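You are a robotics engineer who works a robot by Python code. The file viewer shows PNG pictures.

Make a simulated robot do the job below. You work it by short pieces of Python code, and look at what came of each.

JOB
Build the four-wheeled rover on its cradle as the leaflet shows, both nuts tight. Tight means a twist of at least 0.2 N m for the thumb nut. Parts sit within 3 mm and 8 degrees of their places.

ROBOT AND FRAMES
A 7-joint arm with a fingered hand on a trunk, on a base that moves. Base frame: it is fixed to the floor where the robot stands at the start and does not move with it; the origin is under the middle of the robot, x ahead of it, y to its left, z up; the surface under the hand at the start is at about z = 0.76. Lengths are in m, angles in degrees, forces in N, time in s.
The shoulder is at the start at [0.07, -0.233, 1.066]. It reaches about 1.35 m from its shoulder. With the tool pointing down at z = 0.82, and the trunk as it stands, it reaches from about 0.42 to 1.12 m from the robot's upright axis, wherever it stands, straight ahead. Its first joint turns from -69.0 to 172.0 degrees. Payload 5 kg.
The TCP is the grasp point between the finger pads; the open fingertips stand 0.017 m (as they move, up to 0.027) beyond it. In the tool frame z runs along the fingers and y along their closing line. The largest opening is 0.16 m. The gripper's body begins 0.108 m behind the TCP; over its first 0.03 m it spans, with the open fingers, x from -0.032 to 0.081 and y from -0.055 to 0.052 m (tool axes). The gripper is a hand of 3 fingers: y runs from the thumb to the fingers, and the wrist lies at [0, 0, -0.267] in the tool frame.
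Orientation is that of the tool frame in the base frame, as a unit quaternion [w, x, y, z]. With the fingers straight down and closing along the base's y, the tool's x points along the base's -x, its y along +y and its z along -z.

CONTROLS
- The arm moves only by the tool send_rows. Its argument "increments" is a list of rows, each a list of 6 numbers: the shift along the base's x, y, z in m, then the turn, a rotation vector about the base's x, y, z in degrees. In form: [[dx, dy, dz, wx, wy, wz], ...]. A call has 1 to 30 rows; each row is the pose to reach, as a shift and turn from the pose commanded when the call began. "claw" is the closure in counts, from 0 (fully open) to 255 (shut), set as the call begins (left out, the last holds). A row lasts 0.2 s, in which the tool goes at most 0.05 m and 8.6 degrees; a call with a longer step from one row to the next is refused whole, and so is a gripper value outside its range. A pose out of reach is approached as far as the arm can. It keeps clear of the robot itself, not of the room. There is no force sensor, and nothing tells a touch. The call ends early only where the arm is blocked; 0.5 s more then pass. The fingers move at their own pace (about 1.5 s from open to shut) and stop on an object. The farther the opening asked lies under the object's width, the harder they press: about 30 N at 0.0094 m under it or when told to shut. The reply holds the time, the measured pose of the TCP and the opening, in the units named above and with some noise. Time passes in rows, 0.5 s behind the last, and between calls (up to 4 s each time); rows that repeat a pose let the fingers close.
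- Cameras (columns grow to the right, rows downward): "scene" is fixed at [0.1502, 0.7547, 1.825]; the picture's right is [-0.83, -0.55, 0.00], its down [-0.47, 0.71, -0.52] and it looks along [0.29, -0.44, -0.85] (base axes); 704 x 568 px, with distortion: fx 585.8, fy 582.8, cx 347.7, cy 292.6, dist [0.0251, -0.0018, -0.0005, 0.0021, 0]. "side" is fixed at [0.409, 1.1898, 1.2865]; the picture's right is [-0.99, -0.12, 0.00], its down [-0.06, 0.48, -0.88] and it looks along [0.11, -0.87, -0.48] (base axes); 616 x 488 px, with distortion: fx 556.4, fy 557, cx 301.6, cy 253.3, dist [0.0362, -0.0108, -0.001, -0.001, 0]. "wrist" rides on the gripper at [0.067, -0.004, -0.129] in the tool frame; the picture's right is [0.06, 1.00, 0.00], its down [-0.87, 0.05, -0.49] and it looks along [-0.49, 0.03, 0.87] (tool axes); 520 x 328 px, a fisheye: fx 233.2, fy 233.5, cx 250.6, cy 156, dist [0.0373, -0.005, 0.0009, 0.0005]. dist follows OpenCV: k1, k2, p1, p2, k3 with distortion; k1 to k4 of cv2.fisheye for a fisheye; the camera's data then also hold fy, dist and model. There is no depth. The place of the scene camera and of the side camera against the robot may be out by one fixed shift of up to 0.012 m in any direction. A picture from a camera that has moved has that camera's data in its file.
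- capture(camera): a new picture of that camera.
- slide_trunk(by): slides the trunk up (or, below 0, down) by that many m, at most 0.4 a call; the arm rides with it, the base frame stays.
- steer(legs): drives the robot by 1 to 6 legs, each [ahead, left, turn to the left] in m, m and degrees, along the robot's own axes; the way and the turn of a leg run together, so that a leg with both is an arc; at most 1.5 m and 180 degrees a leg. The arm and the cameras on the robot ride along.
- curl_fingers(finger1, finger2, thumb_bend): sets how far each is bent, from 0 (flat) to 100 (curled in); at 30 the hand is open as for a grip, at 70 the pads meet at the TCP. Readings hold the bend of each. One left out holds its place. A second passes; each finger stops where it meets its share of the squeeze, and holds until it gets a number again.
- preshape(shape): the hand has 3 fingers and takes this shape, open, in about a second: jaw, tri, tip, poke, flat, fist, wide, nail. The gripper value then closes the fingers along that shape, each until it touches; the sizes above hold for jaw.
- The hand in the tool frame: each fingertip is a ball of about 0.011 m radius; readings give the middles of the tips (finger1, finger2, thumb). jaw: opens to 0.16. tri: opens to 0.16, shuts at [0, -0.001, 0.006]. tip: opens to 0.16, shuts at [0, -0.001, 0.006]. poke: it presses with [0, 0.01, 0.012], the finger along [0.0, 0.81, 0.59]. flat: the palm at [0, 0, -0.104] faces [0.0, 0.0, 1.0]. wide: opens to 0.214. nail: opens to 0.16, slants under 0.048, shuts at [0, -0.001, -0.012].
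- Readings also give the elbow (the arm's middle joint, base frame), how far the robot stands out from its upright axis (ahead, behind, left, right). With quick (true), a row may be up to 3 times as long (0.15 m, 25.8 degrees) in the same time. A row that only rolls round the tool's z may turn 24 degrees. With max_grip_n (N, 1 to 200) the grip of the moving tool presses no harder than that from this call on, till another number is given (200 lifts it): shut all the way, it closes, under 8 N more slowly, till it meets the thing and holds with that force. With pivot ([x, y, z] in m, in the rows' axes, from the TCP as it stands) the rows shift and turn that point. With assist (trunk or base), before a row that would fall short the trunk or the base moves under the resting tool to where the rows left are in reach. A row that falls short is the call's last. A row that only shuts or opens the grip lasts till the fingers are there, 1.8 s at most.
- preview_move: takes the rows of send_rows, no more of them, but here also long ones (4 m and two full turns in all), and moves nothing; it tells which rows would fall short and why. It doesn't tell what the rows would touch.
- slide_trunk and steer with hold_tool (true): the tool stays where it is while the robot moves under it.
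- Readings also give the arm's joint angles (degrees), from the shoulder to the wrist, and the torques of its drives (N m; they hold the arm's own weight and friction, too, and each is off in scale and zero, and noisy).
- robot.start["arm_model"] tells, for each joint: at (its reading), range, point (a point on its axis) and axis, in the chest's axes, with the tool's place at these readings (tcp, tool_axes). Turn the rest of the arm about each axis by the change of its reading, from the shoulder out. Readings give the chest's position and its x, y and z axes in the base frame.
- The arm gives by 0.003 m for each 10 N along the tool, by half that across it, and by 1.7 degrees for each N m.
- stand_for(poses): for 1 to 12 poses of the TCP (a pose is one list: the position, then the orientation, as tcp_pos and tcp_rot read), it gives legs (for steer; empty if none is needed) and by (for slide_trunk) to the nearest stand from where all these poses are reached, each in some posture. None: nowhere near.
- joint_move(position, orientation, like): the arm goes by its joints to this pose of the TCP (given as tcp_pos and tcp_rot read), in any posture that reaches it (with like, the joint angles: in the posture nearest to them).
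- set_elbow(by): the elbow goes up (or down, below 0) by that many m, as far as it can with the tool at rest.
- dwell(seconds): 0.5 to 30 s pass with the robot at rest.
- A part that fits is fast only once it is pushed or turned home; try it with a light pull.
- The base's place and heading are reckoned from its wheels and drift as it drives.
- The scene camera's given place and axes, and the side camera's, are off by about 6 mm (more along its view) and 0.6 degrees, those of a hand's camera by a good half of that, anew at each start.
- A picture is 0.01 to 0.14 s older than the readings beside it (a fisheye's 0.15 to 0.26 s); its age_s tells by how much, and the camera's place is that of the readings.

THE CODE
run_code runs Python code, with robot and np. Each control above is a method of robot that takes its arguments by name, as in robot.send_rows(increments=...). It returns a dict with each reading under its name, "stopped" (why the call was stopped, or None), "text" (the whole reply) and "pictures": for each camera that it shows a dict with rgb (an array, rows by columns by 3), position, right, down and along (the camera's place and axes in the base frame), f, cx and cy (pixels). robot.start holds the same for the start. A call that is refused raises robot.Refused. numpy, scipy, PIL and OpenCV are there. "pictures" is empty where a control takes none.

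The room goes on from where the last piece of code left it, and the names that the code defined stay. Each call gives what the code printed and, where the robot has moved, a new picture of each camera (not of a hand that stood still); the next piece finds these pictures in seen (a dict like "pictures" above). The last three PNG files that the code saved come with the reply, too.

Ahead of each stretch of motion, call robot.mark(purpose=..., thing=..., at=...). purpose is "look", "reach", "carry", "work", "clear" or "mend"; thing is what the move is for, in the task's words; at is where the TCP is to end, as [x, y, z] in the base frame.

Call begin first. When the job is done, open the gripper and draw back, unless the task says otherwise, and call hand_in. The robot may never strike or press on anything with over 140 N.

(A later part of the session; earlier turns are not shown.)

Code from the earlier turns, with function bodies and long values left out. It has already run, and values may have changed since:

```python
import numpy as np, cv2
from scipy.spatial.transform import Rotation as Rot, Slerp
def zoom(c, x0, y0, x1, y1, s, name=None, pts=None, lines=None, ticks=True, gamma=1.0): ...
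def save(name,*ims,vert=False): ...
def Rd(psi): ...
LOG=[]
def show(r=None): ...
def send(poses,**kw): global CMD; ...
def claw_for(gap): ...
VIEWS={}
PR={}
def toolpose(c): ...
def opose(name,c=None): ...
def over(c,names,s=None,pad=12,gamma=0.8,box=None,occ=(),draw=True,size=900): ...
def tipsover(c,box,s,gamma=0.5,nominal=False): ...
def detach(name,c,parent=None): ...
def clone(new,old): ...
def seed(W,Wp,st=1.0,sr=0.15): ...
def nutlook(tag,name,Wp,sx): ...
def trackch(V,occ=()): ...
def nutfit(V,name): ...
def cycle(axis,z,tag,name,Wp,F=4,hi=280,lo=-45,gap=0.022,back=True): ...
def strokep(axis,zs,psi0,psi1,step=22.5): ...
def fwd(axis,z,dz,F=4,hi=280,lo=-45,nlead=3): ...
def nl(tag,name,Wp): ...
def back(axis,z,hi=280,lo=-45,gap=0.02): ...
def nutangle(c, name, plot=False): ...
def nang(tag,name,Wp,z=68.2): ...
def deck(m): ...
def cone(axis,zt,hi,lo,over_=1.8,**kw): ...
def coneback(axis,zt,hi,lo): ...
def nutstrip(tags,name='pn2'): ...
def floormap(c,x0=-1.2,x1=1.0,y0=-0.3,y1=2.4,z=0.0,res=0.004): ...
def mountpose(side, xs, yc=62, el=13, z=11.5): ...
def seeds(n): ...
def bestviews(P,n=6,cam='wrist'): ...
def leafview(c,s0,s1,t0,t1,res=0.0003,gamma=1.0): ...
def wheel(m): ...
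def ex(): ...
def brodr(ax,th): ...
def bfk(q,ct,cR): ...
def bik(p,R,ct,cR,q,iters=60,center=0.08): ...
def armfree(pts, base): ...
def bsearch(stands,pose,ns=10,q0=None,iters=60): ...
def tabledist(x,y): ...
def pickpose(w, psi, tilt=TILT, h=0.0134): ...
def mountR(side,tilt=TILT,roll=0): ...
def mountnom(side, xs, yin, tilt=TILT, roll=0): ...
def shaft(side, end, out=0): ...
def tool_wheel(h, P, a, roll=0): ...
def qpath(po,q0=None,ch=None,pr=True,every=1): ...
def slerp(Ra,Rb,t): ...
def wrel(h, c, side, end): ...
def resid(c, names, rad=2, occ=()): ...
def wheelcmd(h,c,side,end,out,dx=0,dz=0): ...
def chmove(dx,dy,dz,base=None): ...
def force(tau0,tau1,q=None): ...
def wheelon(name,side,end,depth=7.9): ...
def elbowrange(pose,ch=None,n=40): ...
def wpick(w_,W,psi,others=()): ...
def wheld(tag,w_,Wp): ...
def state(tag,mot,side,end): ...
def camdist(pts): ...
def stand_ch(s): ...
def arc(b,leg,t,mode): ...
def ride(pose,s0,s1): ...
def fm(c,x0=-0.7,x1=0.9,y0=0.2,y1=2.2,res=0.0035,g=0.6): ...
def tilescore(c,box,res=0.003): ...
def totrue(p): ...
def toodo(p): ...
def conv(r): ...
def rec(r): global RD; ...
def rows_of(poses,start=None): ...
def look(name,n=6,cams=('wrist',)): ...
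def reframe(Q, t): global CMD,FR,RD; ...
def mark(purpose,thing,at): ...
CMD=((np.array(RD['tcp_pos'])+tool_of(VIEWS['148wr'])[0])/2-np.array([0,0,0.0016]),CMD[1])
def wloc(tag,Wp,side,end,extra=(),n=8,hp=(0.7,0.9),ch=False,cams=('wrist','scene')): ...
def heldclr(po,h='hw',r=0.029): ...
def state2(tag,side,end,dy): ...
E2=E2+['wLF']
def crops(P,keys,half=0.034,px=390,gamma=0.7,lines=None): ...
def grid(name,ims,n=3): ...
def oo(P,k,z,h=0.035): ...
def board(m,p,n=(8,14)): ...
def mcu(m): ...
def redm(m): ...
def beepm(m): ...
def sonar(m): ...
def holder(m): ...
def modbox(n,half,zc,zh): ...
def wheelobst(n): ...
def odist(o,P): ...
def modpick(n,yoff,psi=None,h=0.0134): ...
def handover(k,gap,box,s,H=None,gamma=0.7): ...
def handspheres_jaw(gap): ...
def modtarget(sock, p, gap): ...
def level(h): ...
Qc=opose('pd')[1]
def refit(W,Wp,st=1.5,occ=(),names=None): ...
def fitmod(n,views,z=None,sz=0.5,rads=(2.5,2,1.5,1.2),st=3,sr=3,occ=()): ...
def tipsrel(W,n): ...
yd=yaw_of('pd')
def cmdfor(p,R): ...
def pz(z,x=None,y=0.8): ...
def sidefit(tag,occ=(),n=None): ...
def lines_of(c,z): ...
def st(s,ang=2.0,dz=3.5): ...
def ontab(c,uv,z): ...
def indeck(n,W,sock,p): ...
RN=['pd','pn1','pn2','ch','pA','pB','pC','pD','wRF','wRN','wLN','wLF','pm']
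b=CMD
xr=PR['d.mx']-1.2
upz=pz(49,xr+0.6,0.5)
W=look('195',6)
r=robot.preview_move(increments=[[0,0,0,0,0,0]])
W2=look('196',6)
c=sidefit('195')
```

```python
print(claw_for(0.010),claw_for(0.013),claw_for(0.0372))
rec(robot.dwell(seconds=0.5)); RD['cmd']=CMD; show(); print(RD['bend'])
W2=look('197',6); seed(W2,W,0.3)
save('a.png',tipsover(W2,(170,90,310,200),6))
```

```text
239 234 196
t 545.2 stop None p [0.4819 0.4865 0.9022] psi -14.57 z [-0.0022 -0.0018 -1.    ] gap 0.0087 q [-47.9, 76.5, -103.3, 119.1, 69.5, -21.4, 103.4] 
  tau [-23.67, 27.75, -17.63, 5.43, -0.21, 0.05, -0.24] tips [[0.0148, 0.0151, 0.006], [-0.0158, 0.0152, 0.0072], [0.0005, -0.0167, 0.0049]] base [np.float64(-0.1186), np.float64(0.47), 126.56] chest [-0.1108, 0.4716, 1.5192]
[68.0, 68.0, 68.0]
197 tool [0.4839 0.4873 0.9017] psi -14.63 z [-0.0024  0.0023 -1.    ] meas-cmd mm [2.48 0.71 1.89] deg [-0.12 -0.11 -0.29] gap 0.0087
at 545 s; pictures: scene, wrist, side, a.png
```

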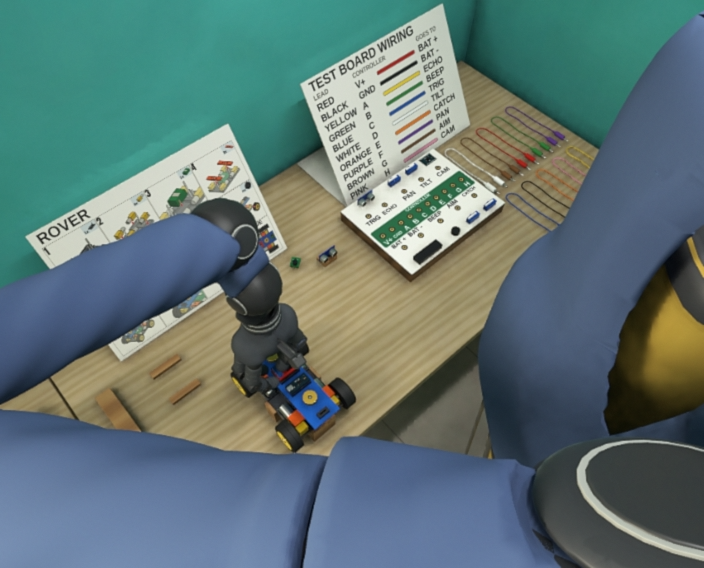

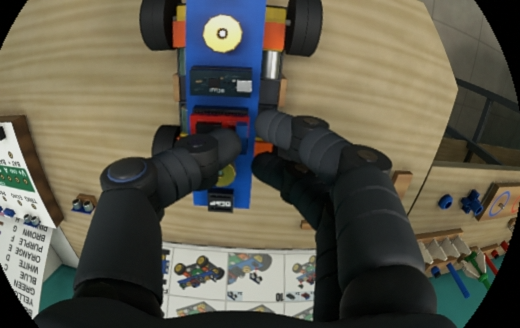

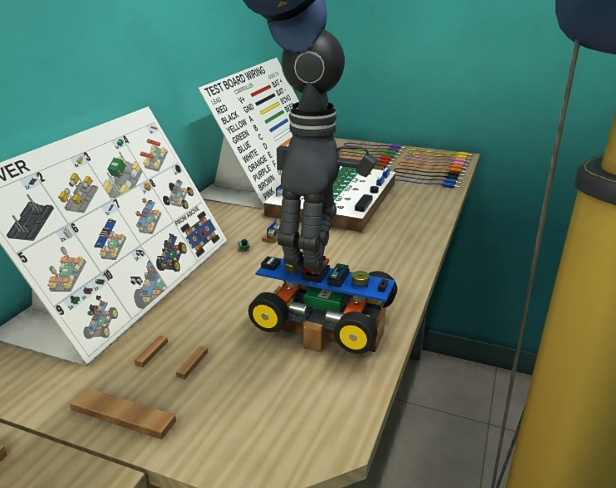

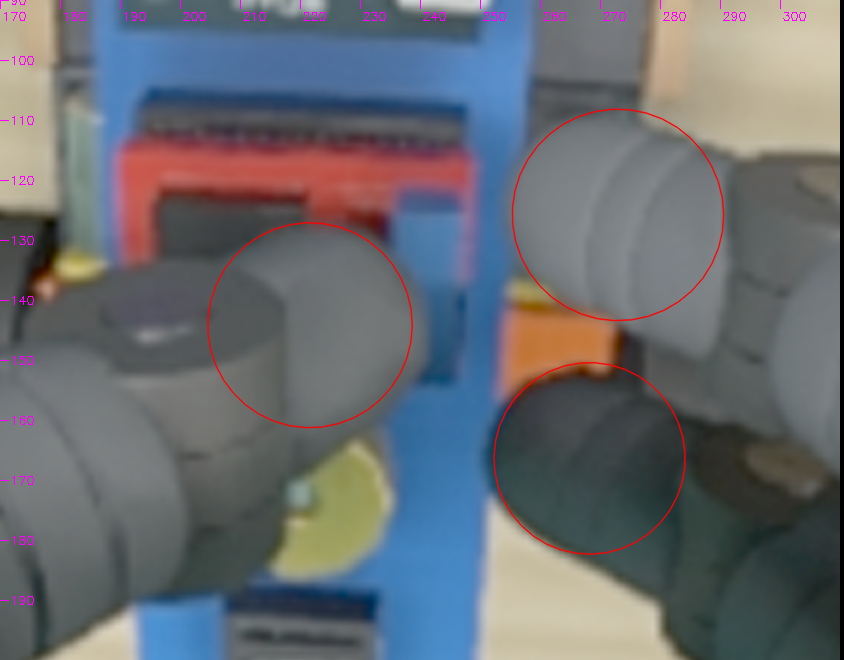

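```python
T2=np.array(RD['joint torques'])
send([pz(z,xr,22.3) for z in (44.8,44,42.5,41,39.5,38,36.5,35,34,33.5)],claw=claw_for(0.013))
show(); print(force(T2,RD['joint torques']))
Wp=W; W=look('198',6); look('198',8,('side',))
refit(W,Wp,st=3,occ=['pr'],names=RN)
p,R=toolpose(W); zt=(Qc.T@(p-opose('pd')[0]))[2]*1e3; print('tcp z in deck',zt); PR['pr.z']=zt-23.7; PR['pr.rx']=0
fitmod('pr',[W],z=zt-23.7,sz=2.0); tipsrel(W,'pr')
def zeq(n,sock): print('height at x=socket centre %.2f'%(PR[n+'.z']+(PR[n+'.x']-PR['d.'+sock+'x'])/0.56))
zeq('pr','m')
c=sidefit('198')
save('a.png',over(W,E2+['pr'],box=(150,80,300,200),gamma=0.5),zoom(W,150,80,300,200,6,gamma=0.5))
save('b.png',zoom(VIEWS['195si'],290,245,335,290,16,gamma=0.45),zoom(c,290,245,335,290,16,gamma=0.45))
```

```text
t 547.5 stop None p [0.4824 0.4898 0.894 ] psi -14.57 z [-0.0026 -0.0058 -1.    ] gap 0.0124 q [-47.3, 76.5, -102.9, 118.6, 68.1, -21.8, 104.3] 
  tau [-19.6, 22.74, -14.27, 4.64, -1.29, 0.19, -0.27] tips [[0.0154, 0.0164, 0.006], [-0.0151, 0.0164, 0.0073], [-0.0002, -0.0169, 0.0037]] base [np.float64(-0.1186), np.float64(0.47), 126.56] chest [-0.1108, 0.4733, 1.5183]
[  0.   -3.4 -13.2]
198 tool [0.4832 0.489  0.8937] psi -14.67 z [-0.0015 -0.0026 -1.    ] meas-cmd mm [1.35 0.57 5.42] deg [-0.4  -0.16 -0.33] gap 0.0124
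198wr n775 med0.37

offs [0.02 3.54 6.73] [-0.02 -0.04 -0.06]
tcp z in deck 37.630004252638955
198wr n104 med0.23
pr.x 15.04(0.25), pr.y 0.25(0.10), pr.z 17.52(0.62), pr.yaw -0.37(0.39), pr.rx -2.76(0.87), pr.ry -2.93(1.39)
tip in part [-15.8  38.2  16.9] in deck [-1.3 39.3 31.7]
tip in part [14.6 38.6 13.9] in deck [29.2 39.4 30.3]
tip in part [ 0.3  5.  16.6] in deck [14.5  6.  33.9]
height at x=socket centre 15.82
198si n905 med0.32
at 548 s; pictures: scene, wrist, side, a.png, b.png
```

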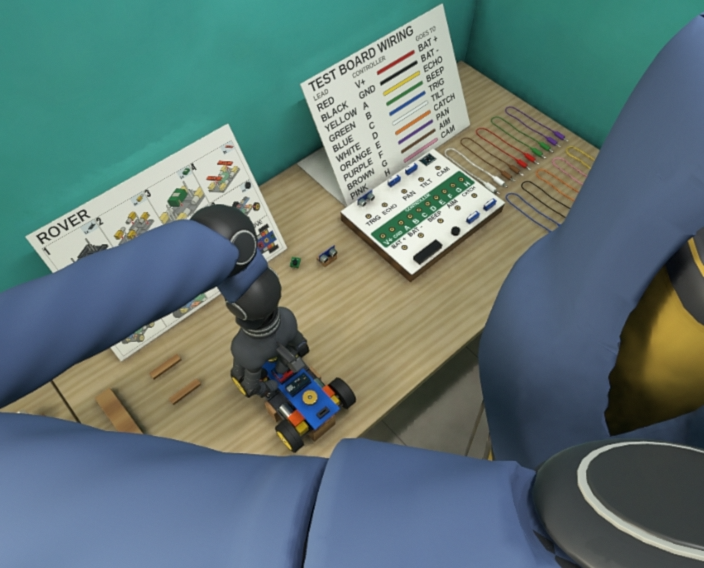

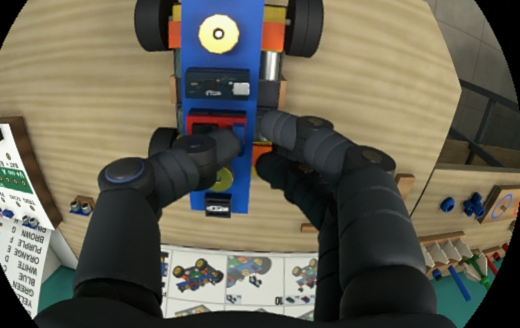

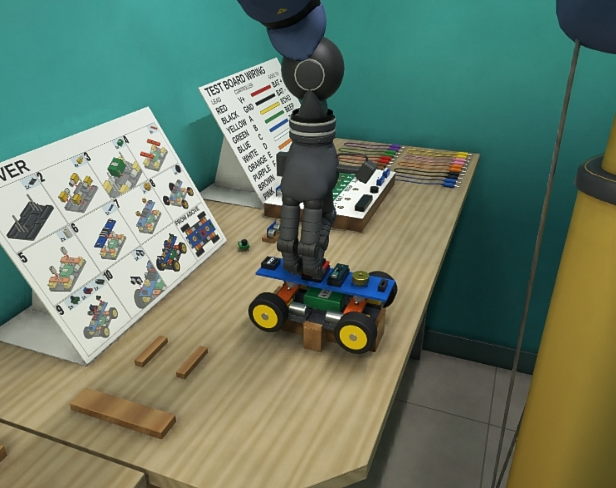

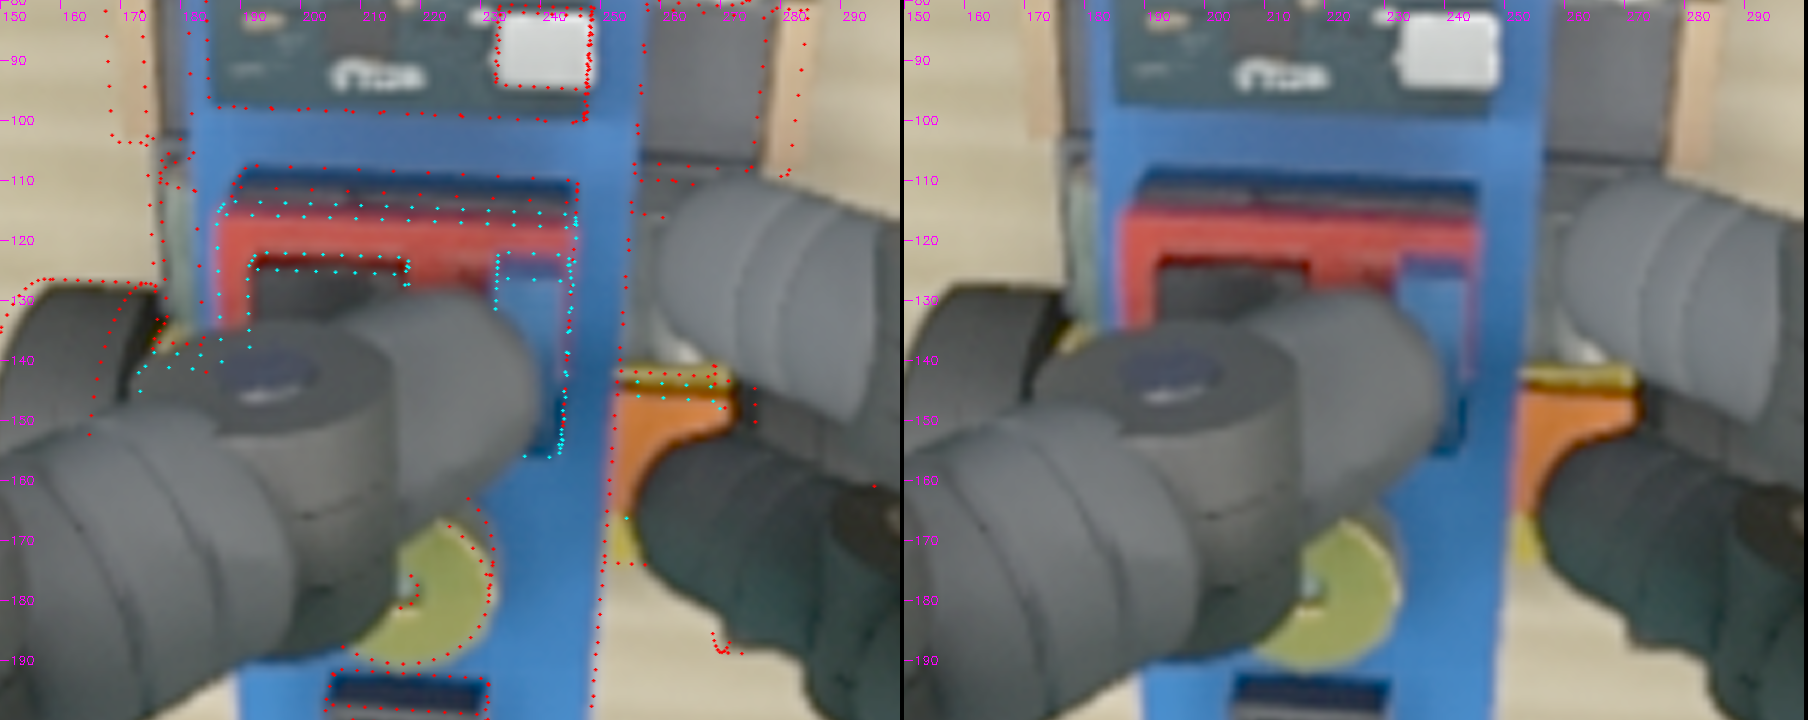

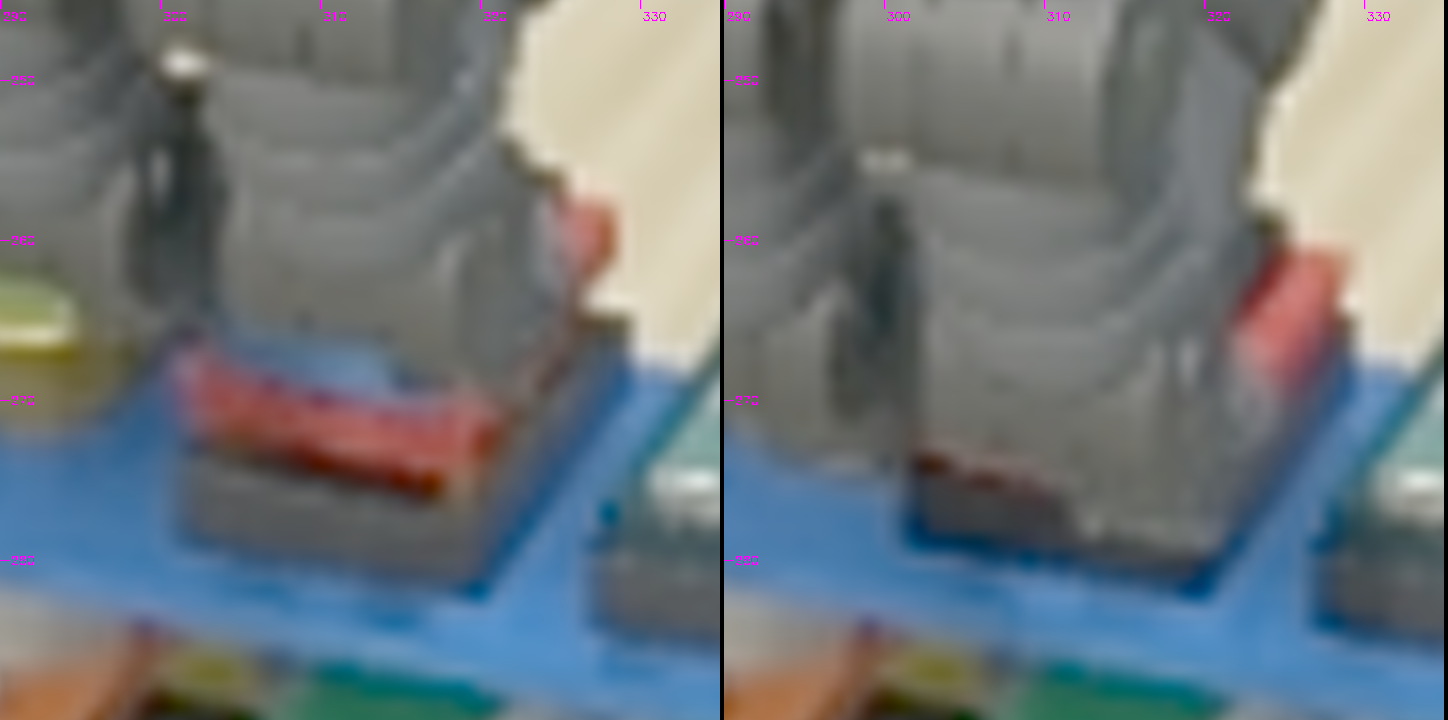

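```python
send([pz(z,xr,22.3) for z in (32.5,31.2,30,29,28.5,28.5)])
show(); print(force(T2,RD['joint torques']))
Wp=W; W=look('199',6); look('199',8,('side',))
refit(W,Wp,st=3,occ=['pr'],names=RN)
p,R=toolpose(W); zt=(Qc.T@(p-opose('pd')[0]))[2]*1e3; print('tcp z in deck',zt); PR['pr.z']-=1
fitmod('pr',[W],z=zt-22,sz=2.0); tipsrel(W,'pr'); zeq('pr','m')
c=sidefit('199')
save('a.png',over(W,E2+['pr'],box=(150,80,300,200),gamma=0.5),zoom(W,150,80,300,200,6,gamma=0.5))
save('b.png',zoom(VIEWS['198si'],290,245,335,290,16,gamma=0.45),zoom(c,290,245,335,290,16,gamma=0.45))
```

```text
t 548.9 stop None p [0.4829 0.4891 0.8932] psi -14.69 z [-0.0032 -0.0117 -0.9999] gap 0.0129 q [-47.1, 76.7, -102.8, 118.3, 67.4, -21.5, 105.0] 
  tau [-13.82, 20.46, -10.12, 3.5, -1.6, 0.42, -0.26] tips [[0.0154, 0.0164, 0.006], [-0.0151, 0.0164, 0.0073], [-0.0002, -0.0169, 0.0037]] base [np.float64(-0.1186), np.float64(0.47), 126.56] chest [-0.1111, 0.4731, 1.5194]
[ -0.7  -4.3 -25.4]
199 tool [0.4835 0.4895 0.8924] psi -14.70 z [-0.0041 -0.0103 -0.9999] meas-cmd mm [1.62 1.06 9.05] deg [-0.84 -0.02 -0.36] gap 0.0129
199wr n758 med0.36

offs [ 0.55  3.72 10.34] [-0.35  0.12 -0.09]
tcp z in deck 36.2365310742377
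199wr n89 med0.24
pr.x 14.83(0.25), pr.y 0.30(0.11), pr.z 17.90(0.61), pr.yaw -0.77(0.43), pr.rx -3.57(0.88), pr.ry -2.45(1.48)
tip in part [-15.5  38.2  15.4] in deck [-0.8 39.5 30.3]
tip in part [14.9 38.8 12.7] in deck [29.7 39.7 28.8]
tip in part [ 0.7  5.1 15. ] in deck [14.9  6.3 32.6]
height at x=socket centre 15.82
199si n895 med0.31
at 549 s; pictures: scene, wrist, side, a.png, b.png
```

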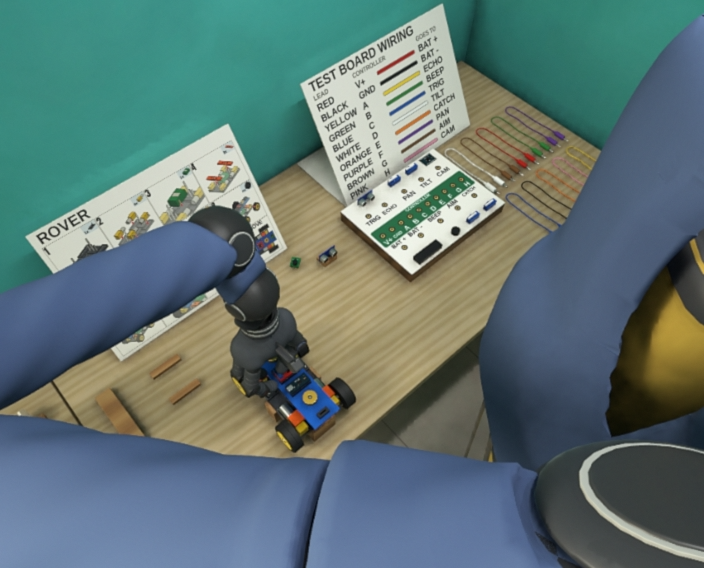

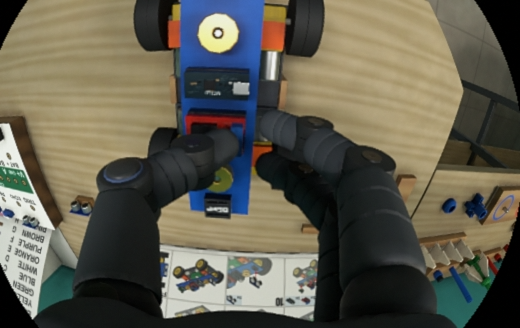

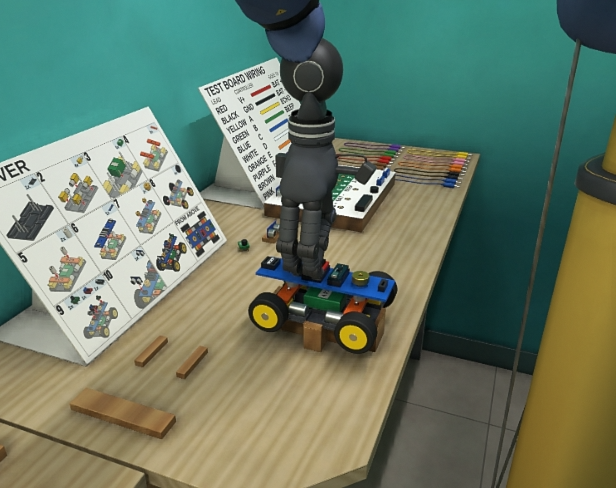

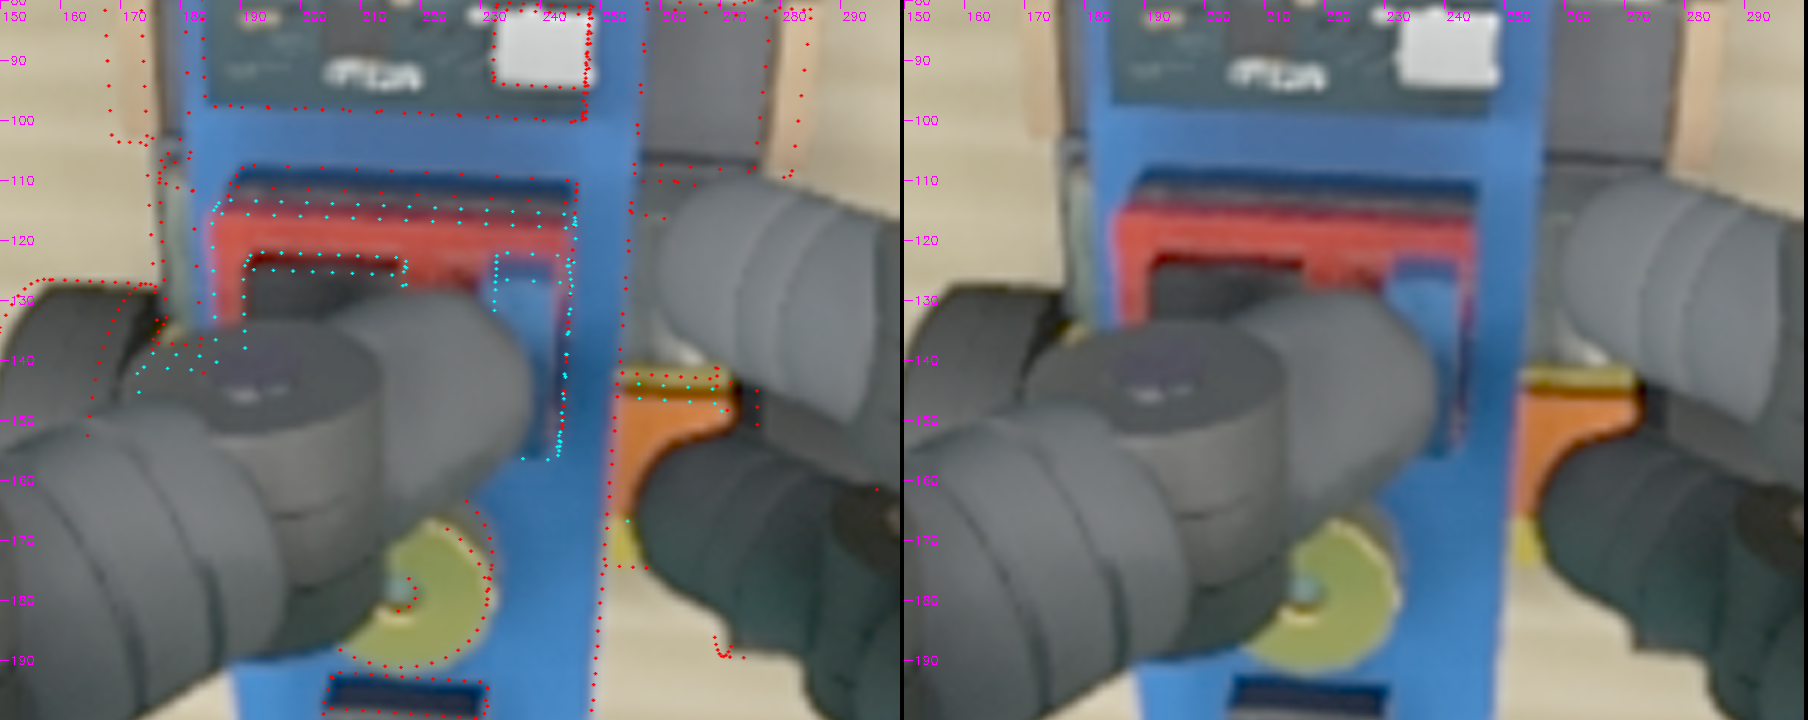

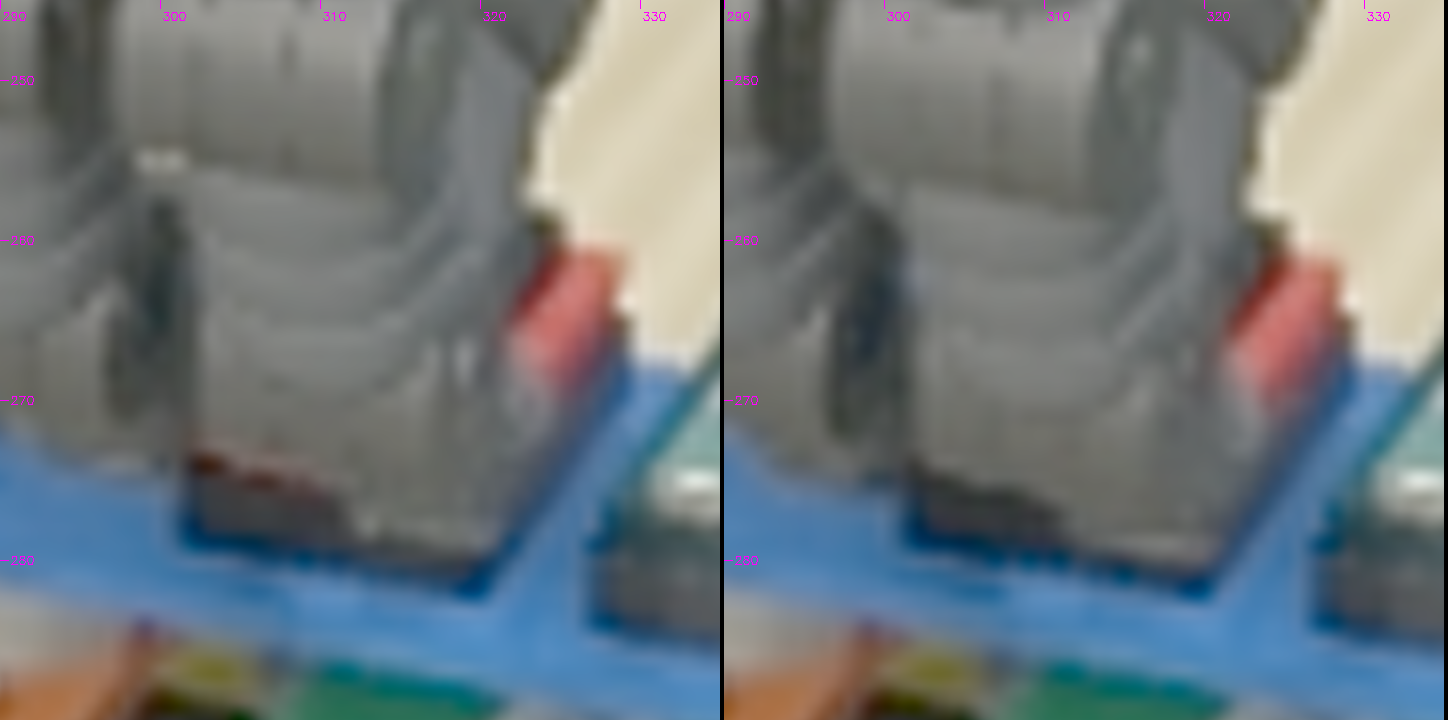

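```python
send([pz(z,xr,22.3) for z in (27.5,26.5,26.5)])
show(); print(force(T2,RD['joint torques']))
Wp=W; W=look('200',8); look('200',10,('side',))
refit(W,Wp,st=3,occ=['pr'],names=RN)
p,R=toolpose(W); zt=(Qc.T@(p-opose('pd')[0]))[2]*1e3; print('tcp z in deck',zt)
for k,v in dict(x=PR['d.mx'],y=0,z=14.3,yaw=0,rx=0,ry=0).items(): PR['pr.'+k]=v
save('a.png',*[over(VIEWS[k],E2+['pr'],box=(178,100,256,165),gamma=0.5,size=600) for k in('198wr','199wr','200wr')])
save('b.png',*[zoom(VIEWS[k],312,252,335,282,24,gamma=0.45) for k in('198si','199si','200si')])
```

```text
t 549.6 stop None p [0.483  0.4893 0.8929] psi -14.69 z [-0.0052 -0.0115 -0.9999] gap 0.0136 q [-47.0, 76.8, -102.8, 118.3, 67.0, -21.4, 105.2] 
  tau [-12.66, 19.8, -8.81, 2.69, -1.46, 0.38, -0.26] tips [[0.0154, 0.0164, 0.006], [-0.0151, 0.0164, 0.0073], [-0.0002, -0.0169, 0.0037]] base [np.float64(-0.1186), np.float64(0.47), 126.56] chest [-0.1115, 0.4731, 1.5194]
[ -0.6  -4.1 -28.9]
200 tool [0.4838 0.4908 0.8936] psi -14.62 z [-0.0047 -0.0121 -0.9999] meas-cmd mm [ 1.88  2.34 12.24] deg [-0.94  0.02 -0.29] gap 0.0136
200wr n769 med0.35

offs [ 0.65  4.08 11.88] [-0.41  0.13 -0.09]
tcp z in deck 35.77940147565566
at 550 s; pictures: scene, wrist, side, a.png, b.png
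```

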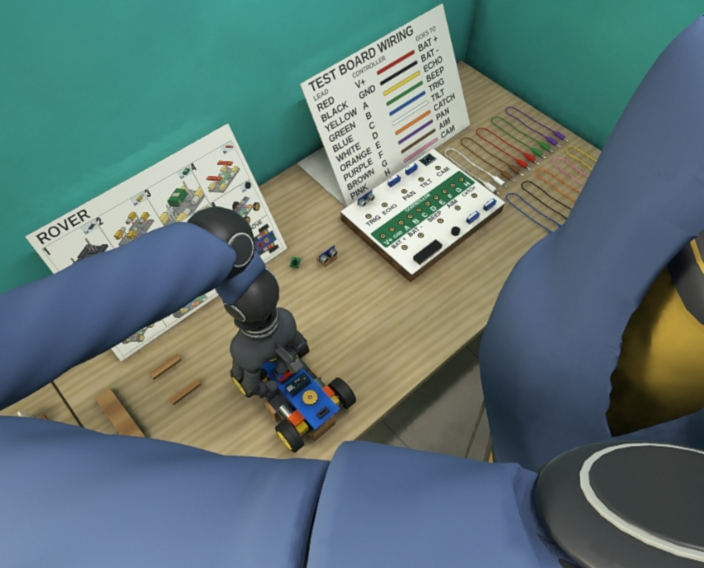

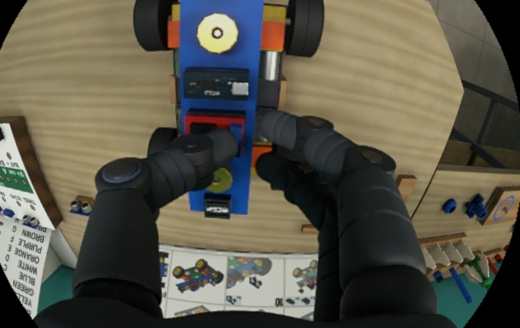

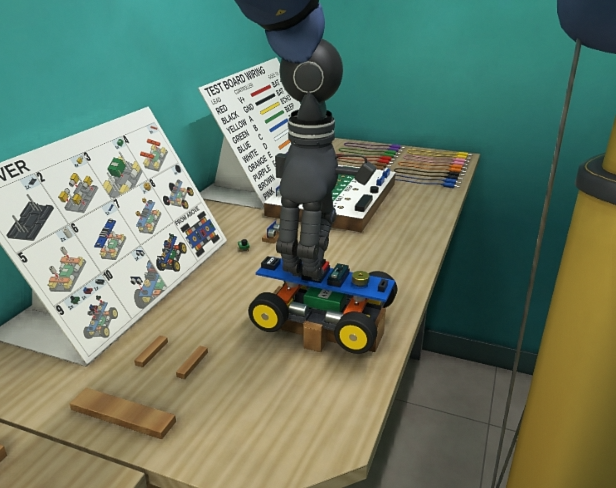

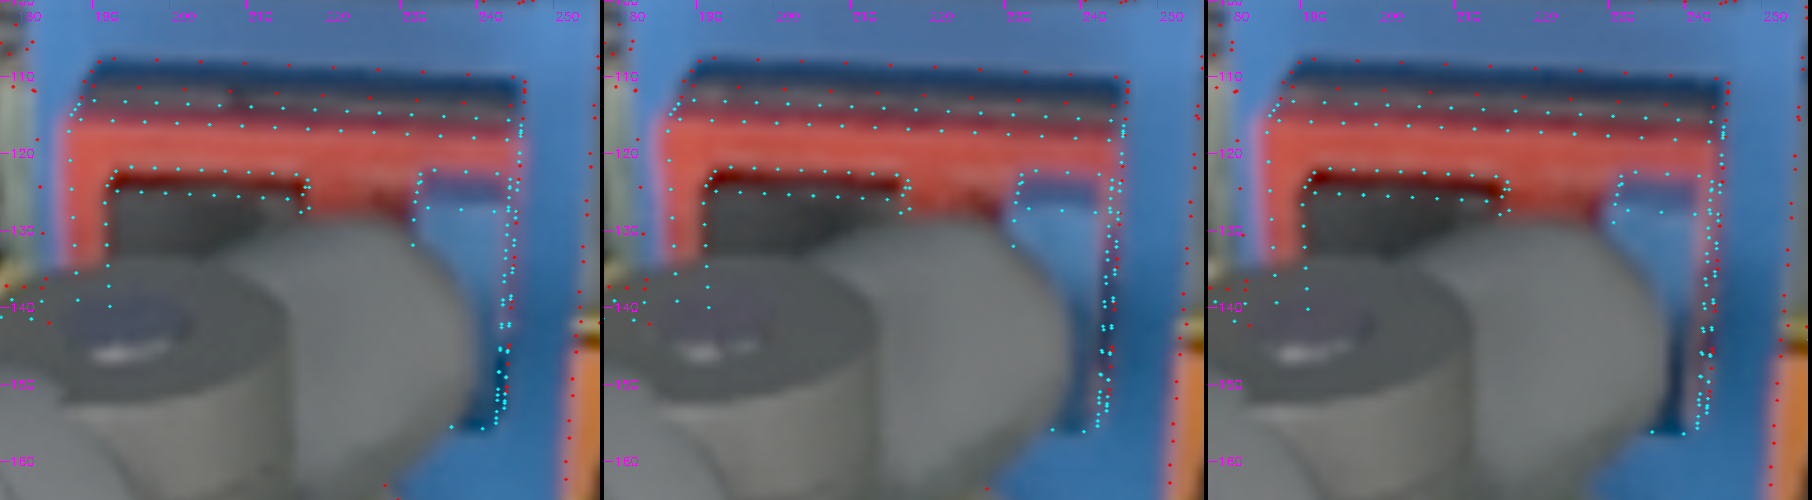

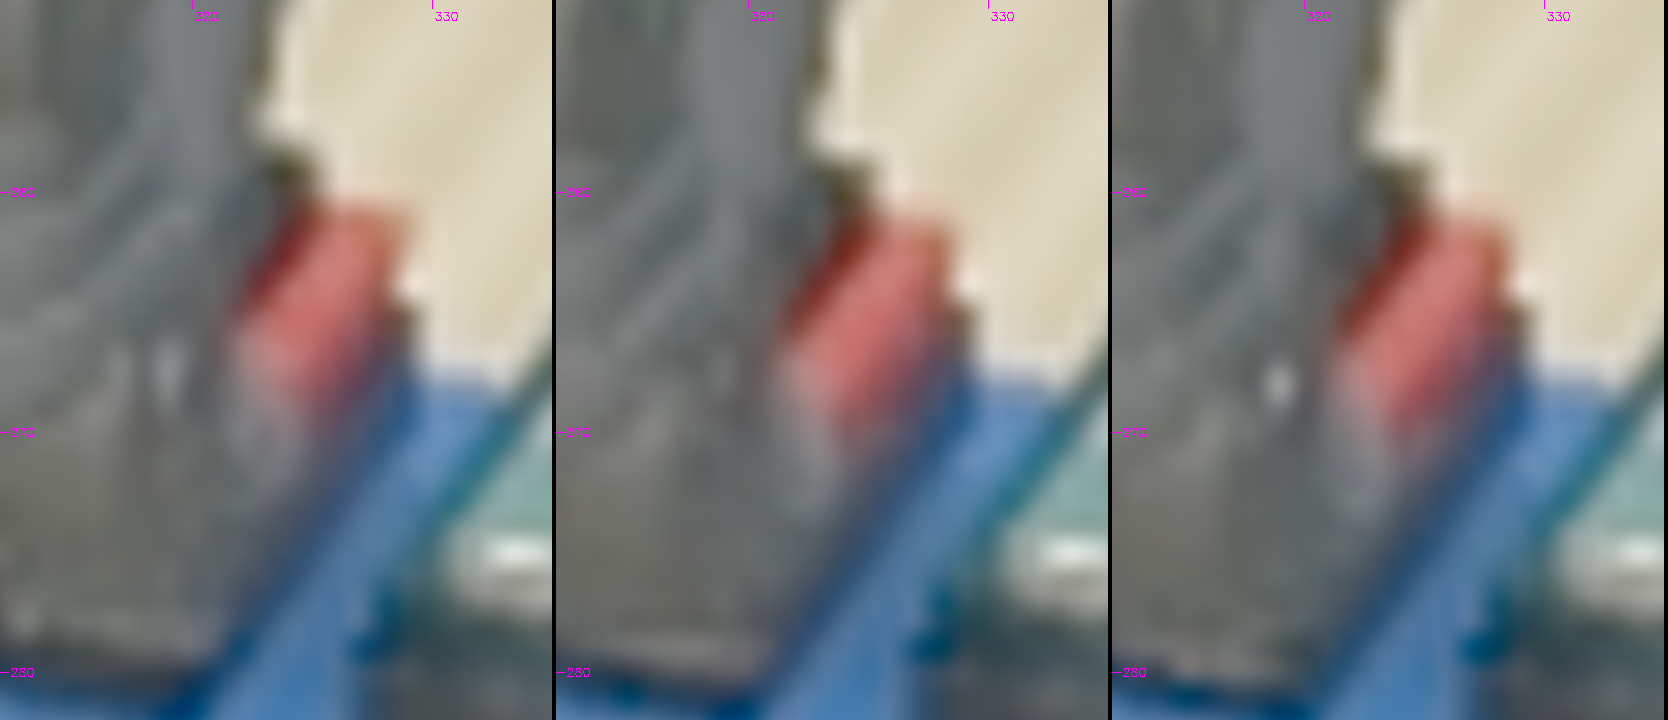

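```python
xm=PR['d.mx']
mark('reach','red driver module',pz(21,xm,-0.3)[0])
send([pz(32,xr,22.3),pz(39,xr,22),pz(44,xr,20)])
send([pz(45,xr+0.4,14),pz(44,xm,4),pz(39,xm,-0.3),pz(31,xm,-0.3),pz(25,xm,-0.3),pz(22,xm,-0.3),pz(21,xm,-0.3)],claw=claw_for(0.050))
show(); T3=np.array(RD['joint torques'])
Wp=W; W=look('201',8)
refit(W,VIEWS['193wr'],st=1.5,occ=['pr'],names=RN)
fitmod('pr',[W],z=14.5,sz=2.0); tipsrel(W,'pr'); zeq('pr','m')
save('a.png',over(W,E2+['pr'],box=(185,80,320,215),gamma=0.5),zoom(W,185,80,320,215,6.6,gamma=0.5))
```

```text
t 552.3 stop None p [0.4772 0.4657 0.8798] psi -14.69 z [-0.0038  0.0024 -1.    ] gap 0.0498 q [-47.9, 73.3, -102.0, 116.7, 68.8, -22.8, 103.2] 
  tau [-24.16, 26.71, -17.21, 6.06, -0.32, -0.22, -0.19] tips [[0.0157, 0.036, 0.0058], [-0.0156, 0.0371, 0.0073], [-0.0004, -0.038, 0.0053]] base [np.float64(-0.1186), np.float64(0.47), 126.56] chest [-0.1108, 0.4727, 1.5185]
201 tool [0.4778 0.4664 0.8787] psi -14.60 z [-0.0031  0.0016 -1.    ] meas-cmd mm [0.43 0.11 2.86] deg [-0.16 -0.07 -0.27] gap 0.0498
201wr n669 med0.38

offs [0.14 3.   3.16] [-0.28 -0.25 -0.3 ]
201wr n142 med0.26
pr.x 16.15(0.25), pr.y -0.69(0.08), pr.z 14.12(0.48), pr.yaw -0.29(0.38), pr.rx -0.54(0.80), pr.ry -1.14(0.57)
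tip in part [-16.3  36.4   2.3] in deck [-0.  35.8 15.7]
tip in part [14.9 37.7  0.2] in deck [31.3 36.9 14.3]
tip in part [  0.2 -37.5   1.8] in deck [ 16.1 -38.2  16.3]
height at x=socket centre 14.42
at 552 s; pictures: scene, wrist, side, a.png
```

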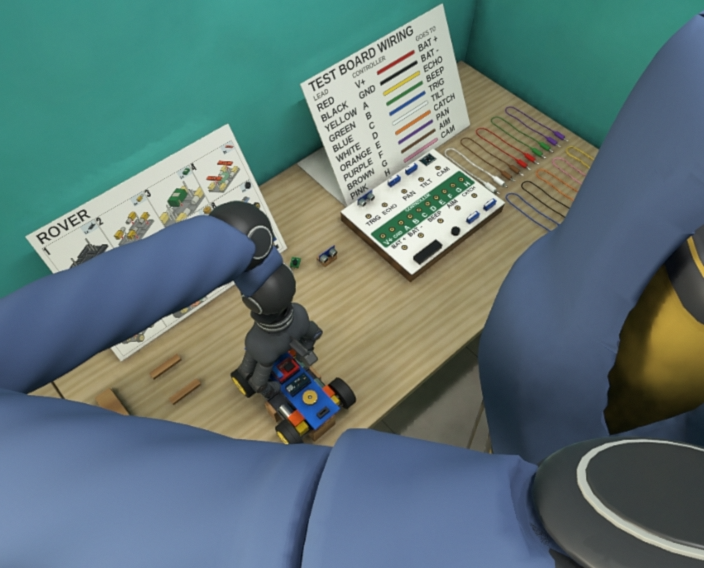

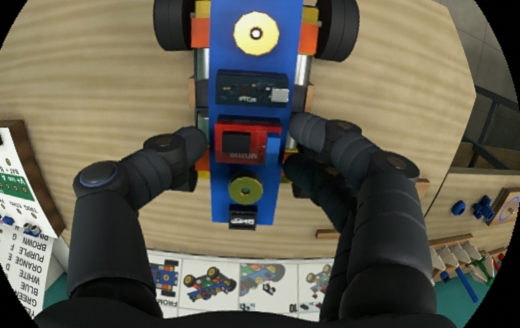

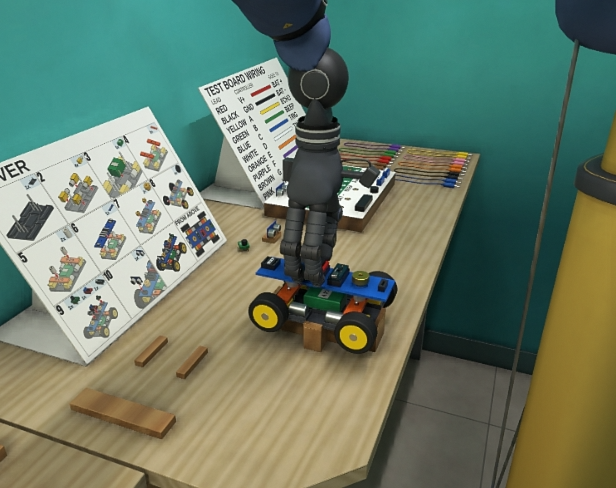

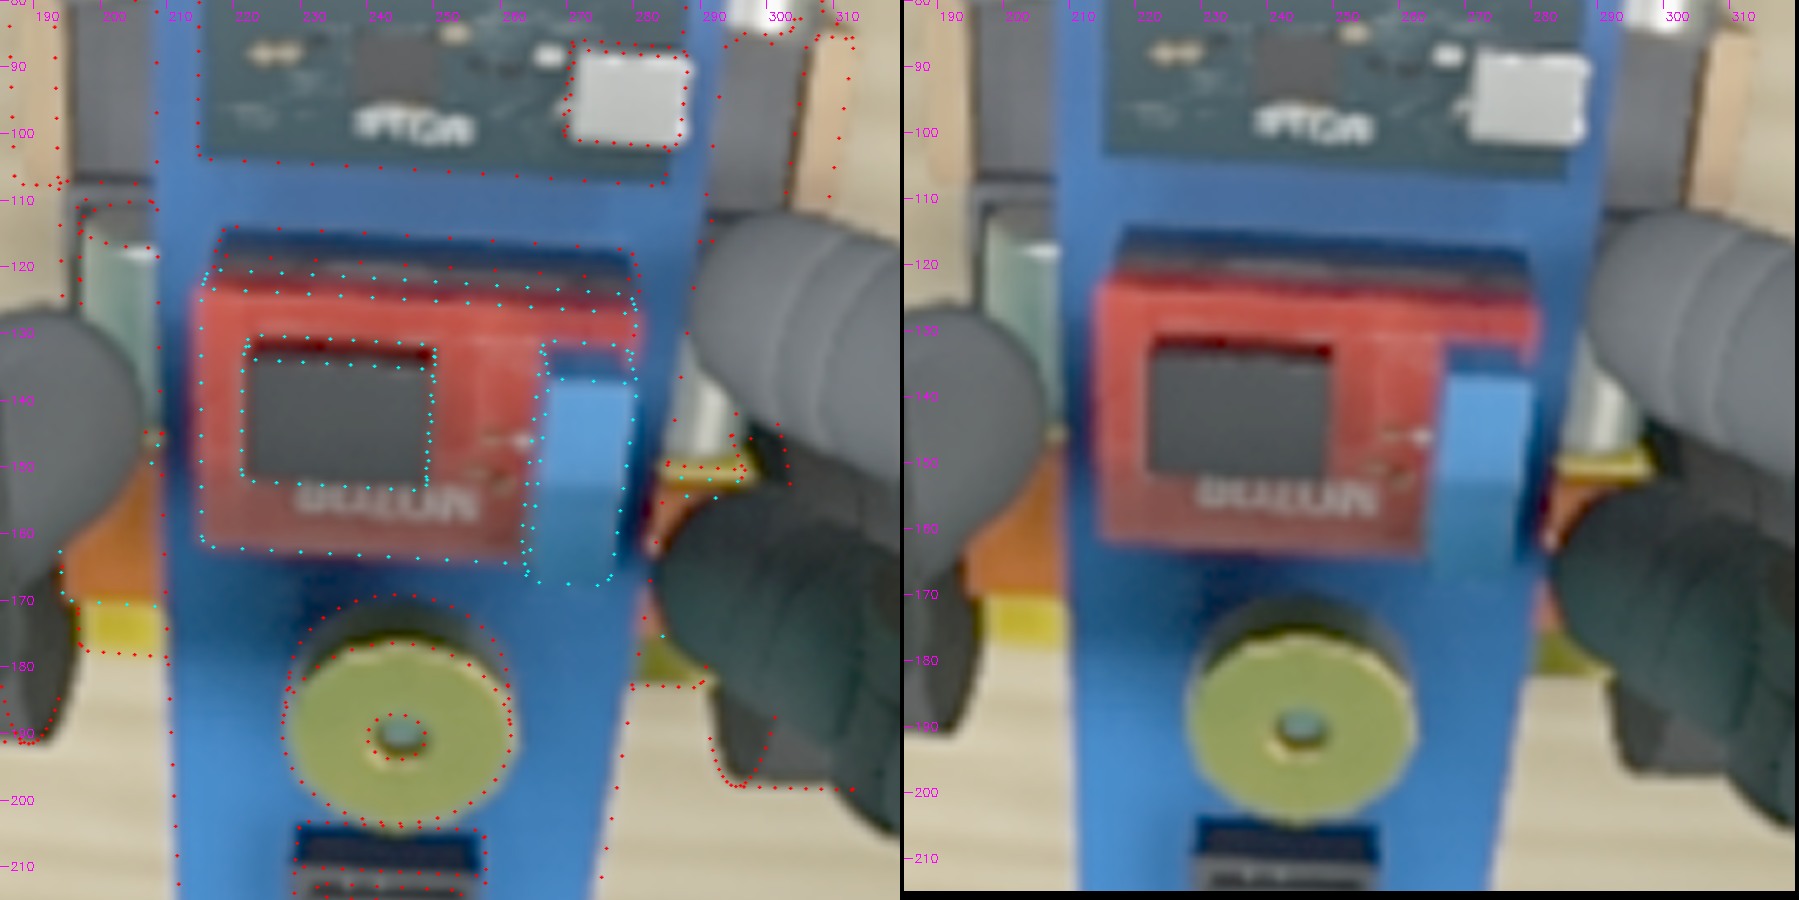

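```python
b=CMD; u=chmove(0,0,-1.0,b)
mark('work','red driver module',u[0]+[0,0,0.004])
send([u,u],claw=claw_for(0.0375),max_grip_n=6)
show(); print(force(T3,RD['joint torques'])); T4=np.array(RD['joint torques'])
Wa=look('202',4); refit(Wa,W,occ=['pr'],names=RN); tipsrel(Wa,'pr')
send([chmove(0,0,d,u) for d in (1.5,3,4.5,5)])
show(); print(force(T3,RD['joint torques']))
Wb=look('203',8); refit(Wb,Wa,st=2,occ=['pr'],names=RN)
fitmod('pr',[Wb],z=14.5,sz=3.0); tipsrel(Wb,'pr'); zeq('pr','m')
save('a.png',zoom(Wa,185,80,320,215,6.6,gamma=0.5),zoom(Wb,185,80,320,215,6.6,gamma=0.5))
```

```text
t 553.2 stop None p [0.4764 0.4673 0.8797] psi -14.57 z [-0.002   0.0002 -1.    ] gap 0.0379 q [-47.9, 73.4, -102.1, 116.8, 68.8, -22.8, 103.2] 
  tau [-22.33, 25.43, -14.24, 4.53, -0.31, -0.15, -0.31] tips [[0.0147, 0.0298, 0.0062], [-0.0156, 0.0287, 0.0048], [-0.0004, -0.0291, 0.0044]] base [np.float64(-0.1186), np.float64(0.47), 126.56] chest [-0.1113, 0.4726, 1.5187]
[-0.1 -0.  -6.9]
202 tool [0.4786 0.4674 0.8807] psi -14.64 z [-0.0023  0.0011 -1.    ] meas-cmd mm [1.26 1.05 5.91] deg [-0.19 -0.12 -0.3 ] gap 0.0379
202wr n590 med0.32

offs [0.01 2.86 4.61] [-0.41 -0.3  -0.52]
tip in part [-15.2  30.1   2.2] in deck [ 1.  29.5 15.7]
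tip in part [15.1 29.   3. ] in deck [31.3 28.3 17.2]
tip in part [ -0.1 -28.8   3.3] in deck [ 15.9 -29.5  17.7]
t 556.7 stop None p [0.4762 0.4658 0.8813] psi -14.57 z [-0.0038  0.0024 -1.    ] gap 0.0364 q [-48.1, 73.4, -102.1, 117.0, 69.1, -22.7, 103.0] 
  tau [-25.43, 25.37, -17.24, 5.57, -0.36, -0.19, -0.27] tips [[0.0147, 0.0298, 0.0062], [-0.0148, 0.0284, 0.007], [0.0, -0.0295, 0.0052]] base [np.float64(-0.1186), np.float64(0.47), 126.56] chest [-0.1107, 0.4728, 1.5184]
[ 0.1 -0.5 -0.3]
203 tool [0.4782 0.4659 0.8811] psi -14.57 z [-0.0022  0.0011 -1.    ] meas-cmd mm [ 0.87 -0.41  1.32] deg [-0.19 -0.12 -0.24] gap 0.0364
203wr n627 med0.35

offs [0.68 3.45 0.12] [ 0.37 -0.09 -0.07]
203wr n137 med0.22
pr.x 16.07(0.26), pr.y -0.59(0.09), pr.z 14.40(0.51), pr.yaw -0.44(0.37), pr.rx 0.08(0.83), pr.ry -1.30(0.61)
tip in part [-15.   30.7   2.6] in deck [ 1.2 30.2 16.7]
tip in part [14.5 29.6  1. ] in deck [30.7 28.9 15.7]
tip in part [  0.4 -28.5   2.7] in deck [ 16.2 -29.1  17. ]
height at x=socket centre 14.54
at 557 s; pictures: scene, wrist, side, a.png
```

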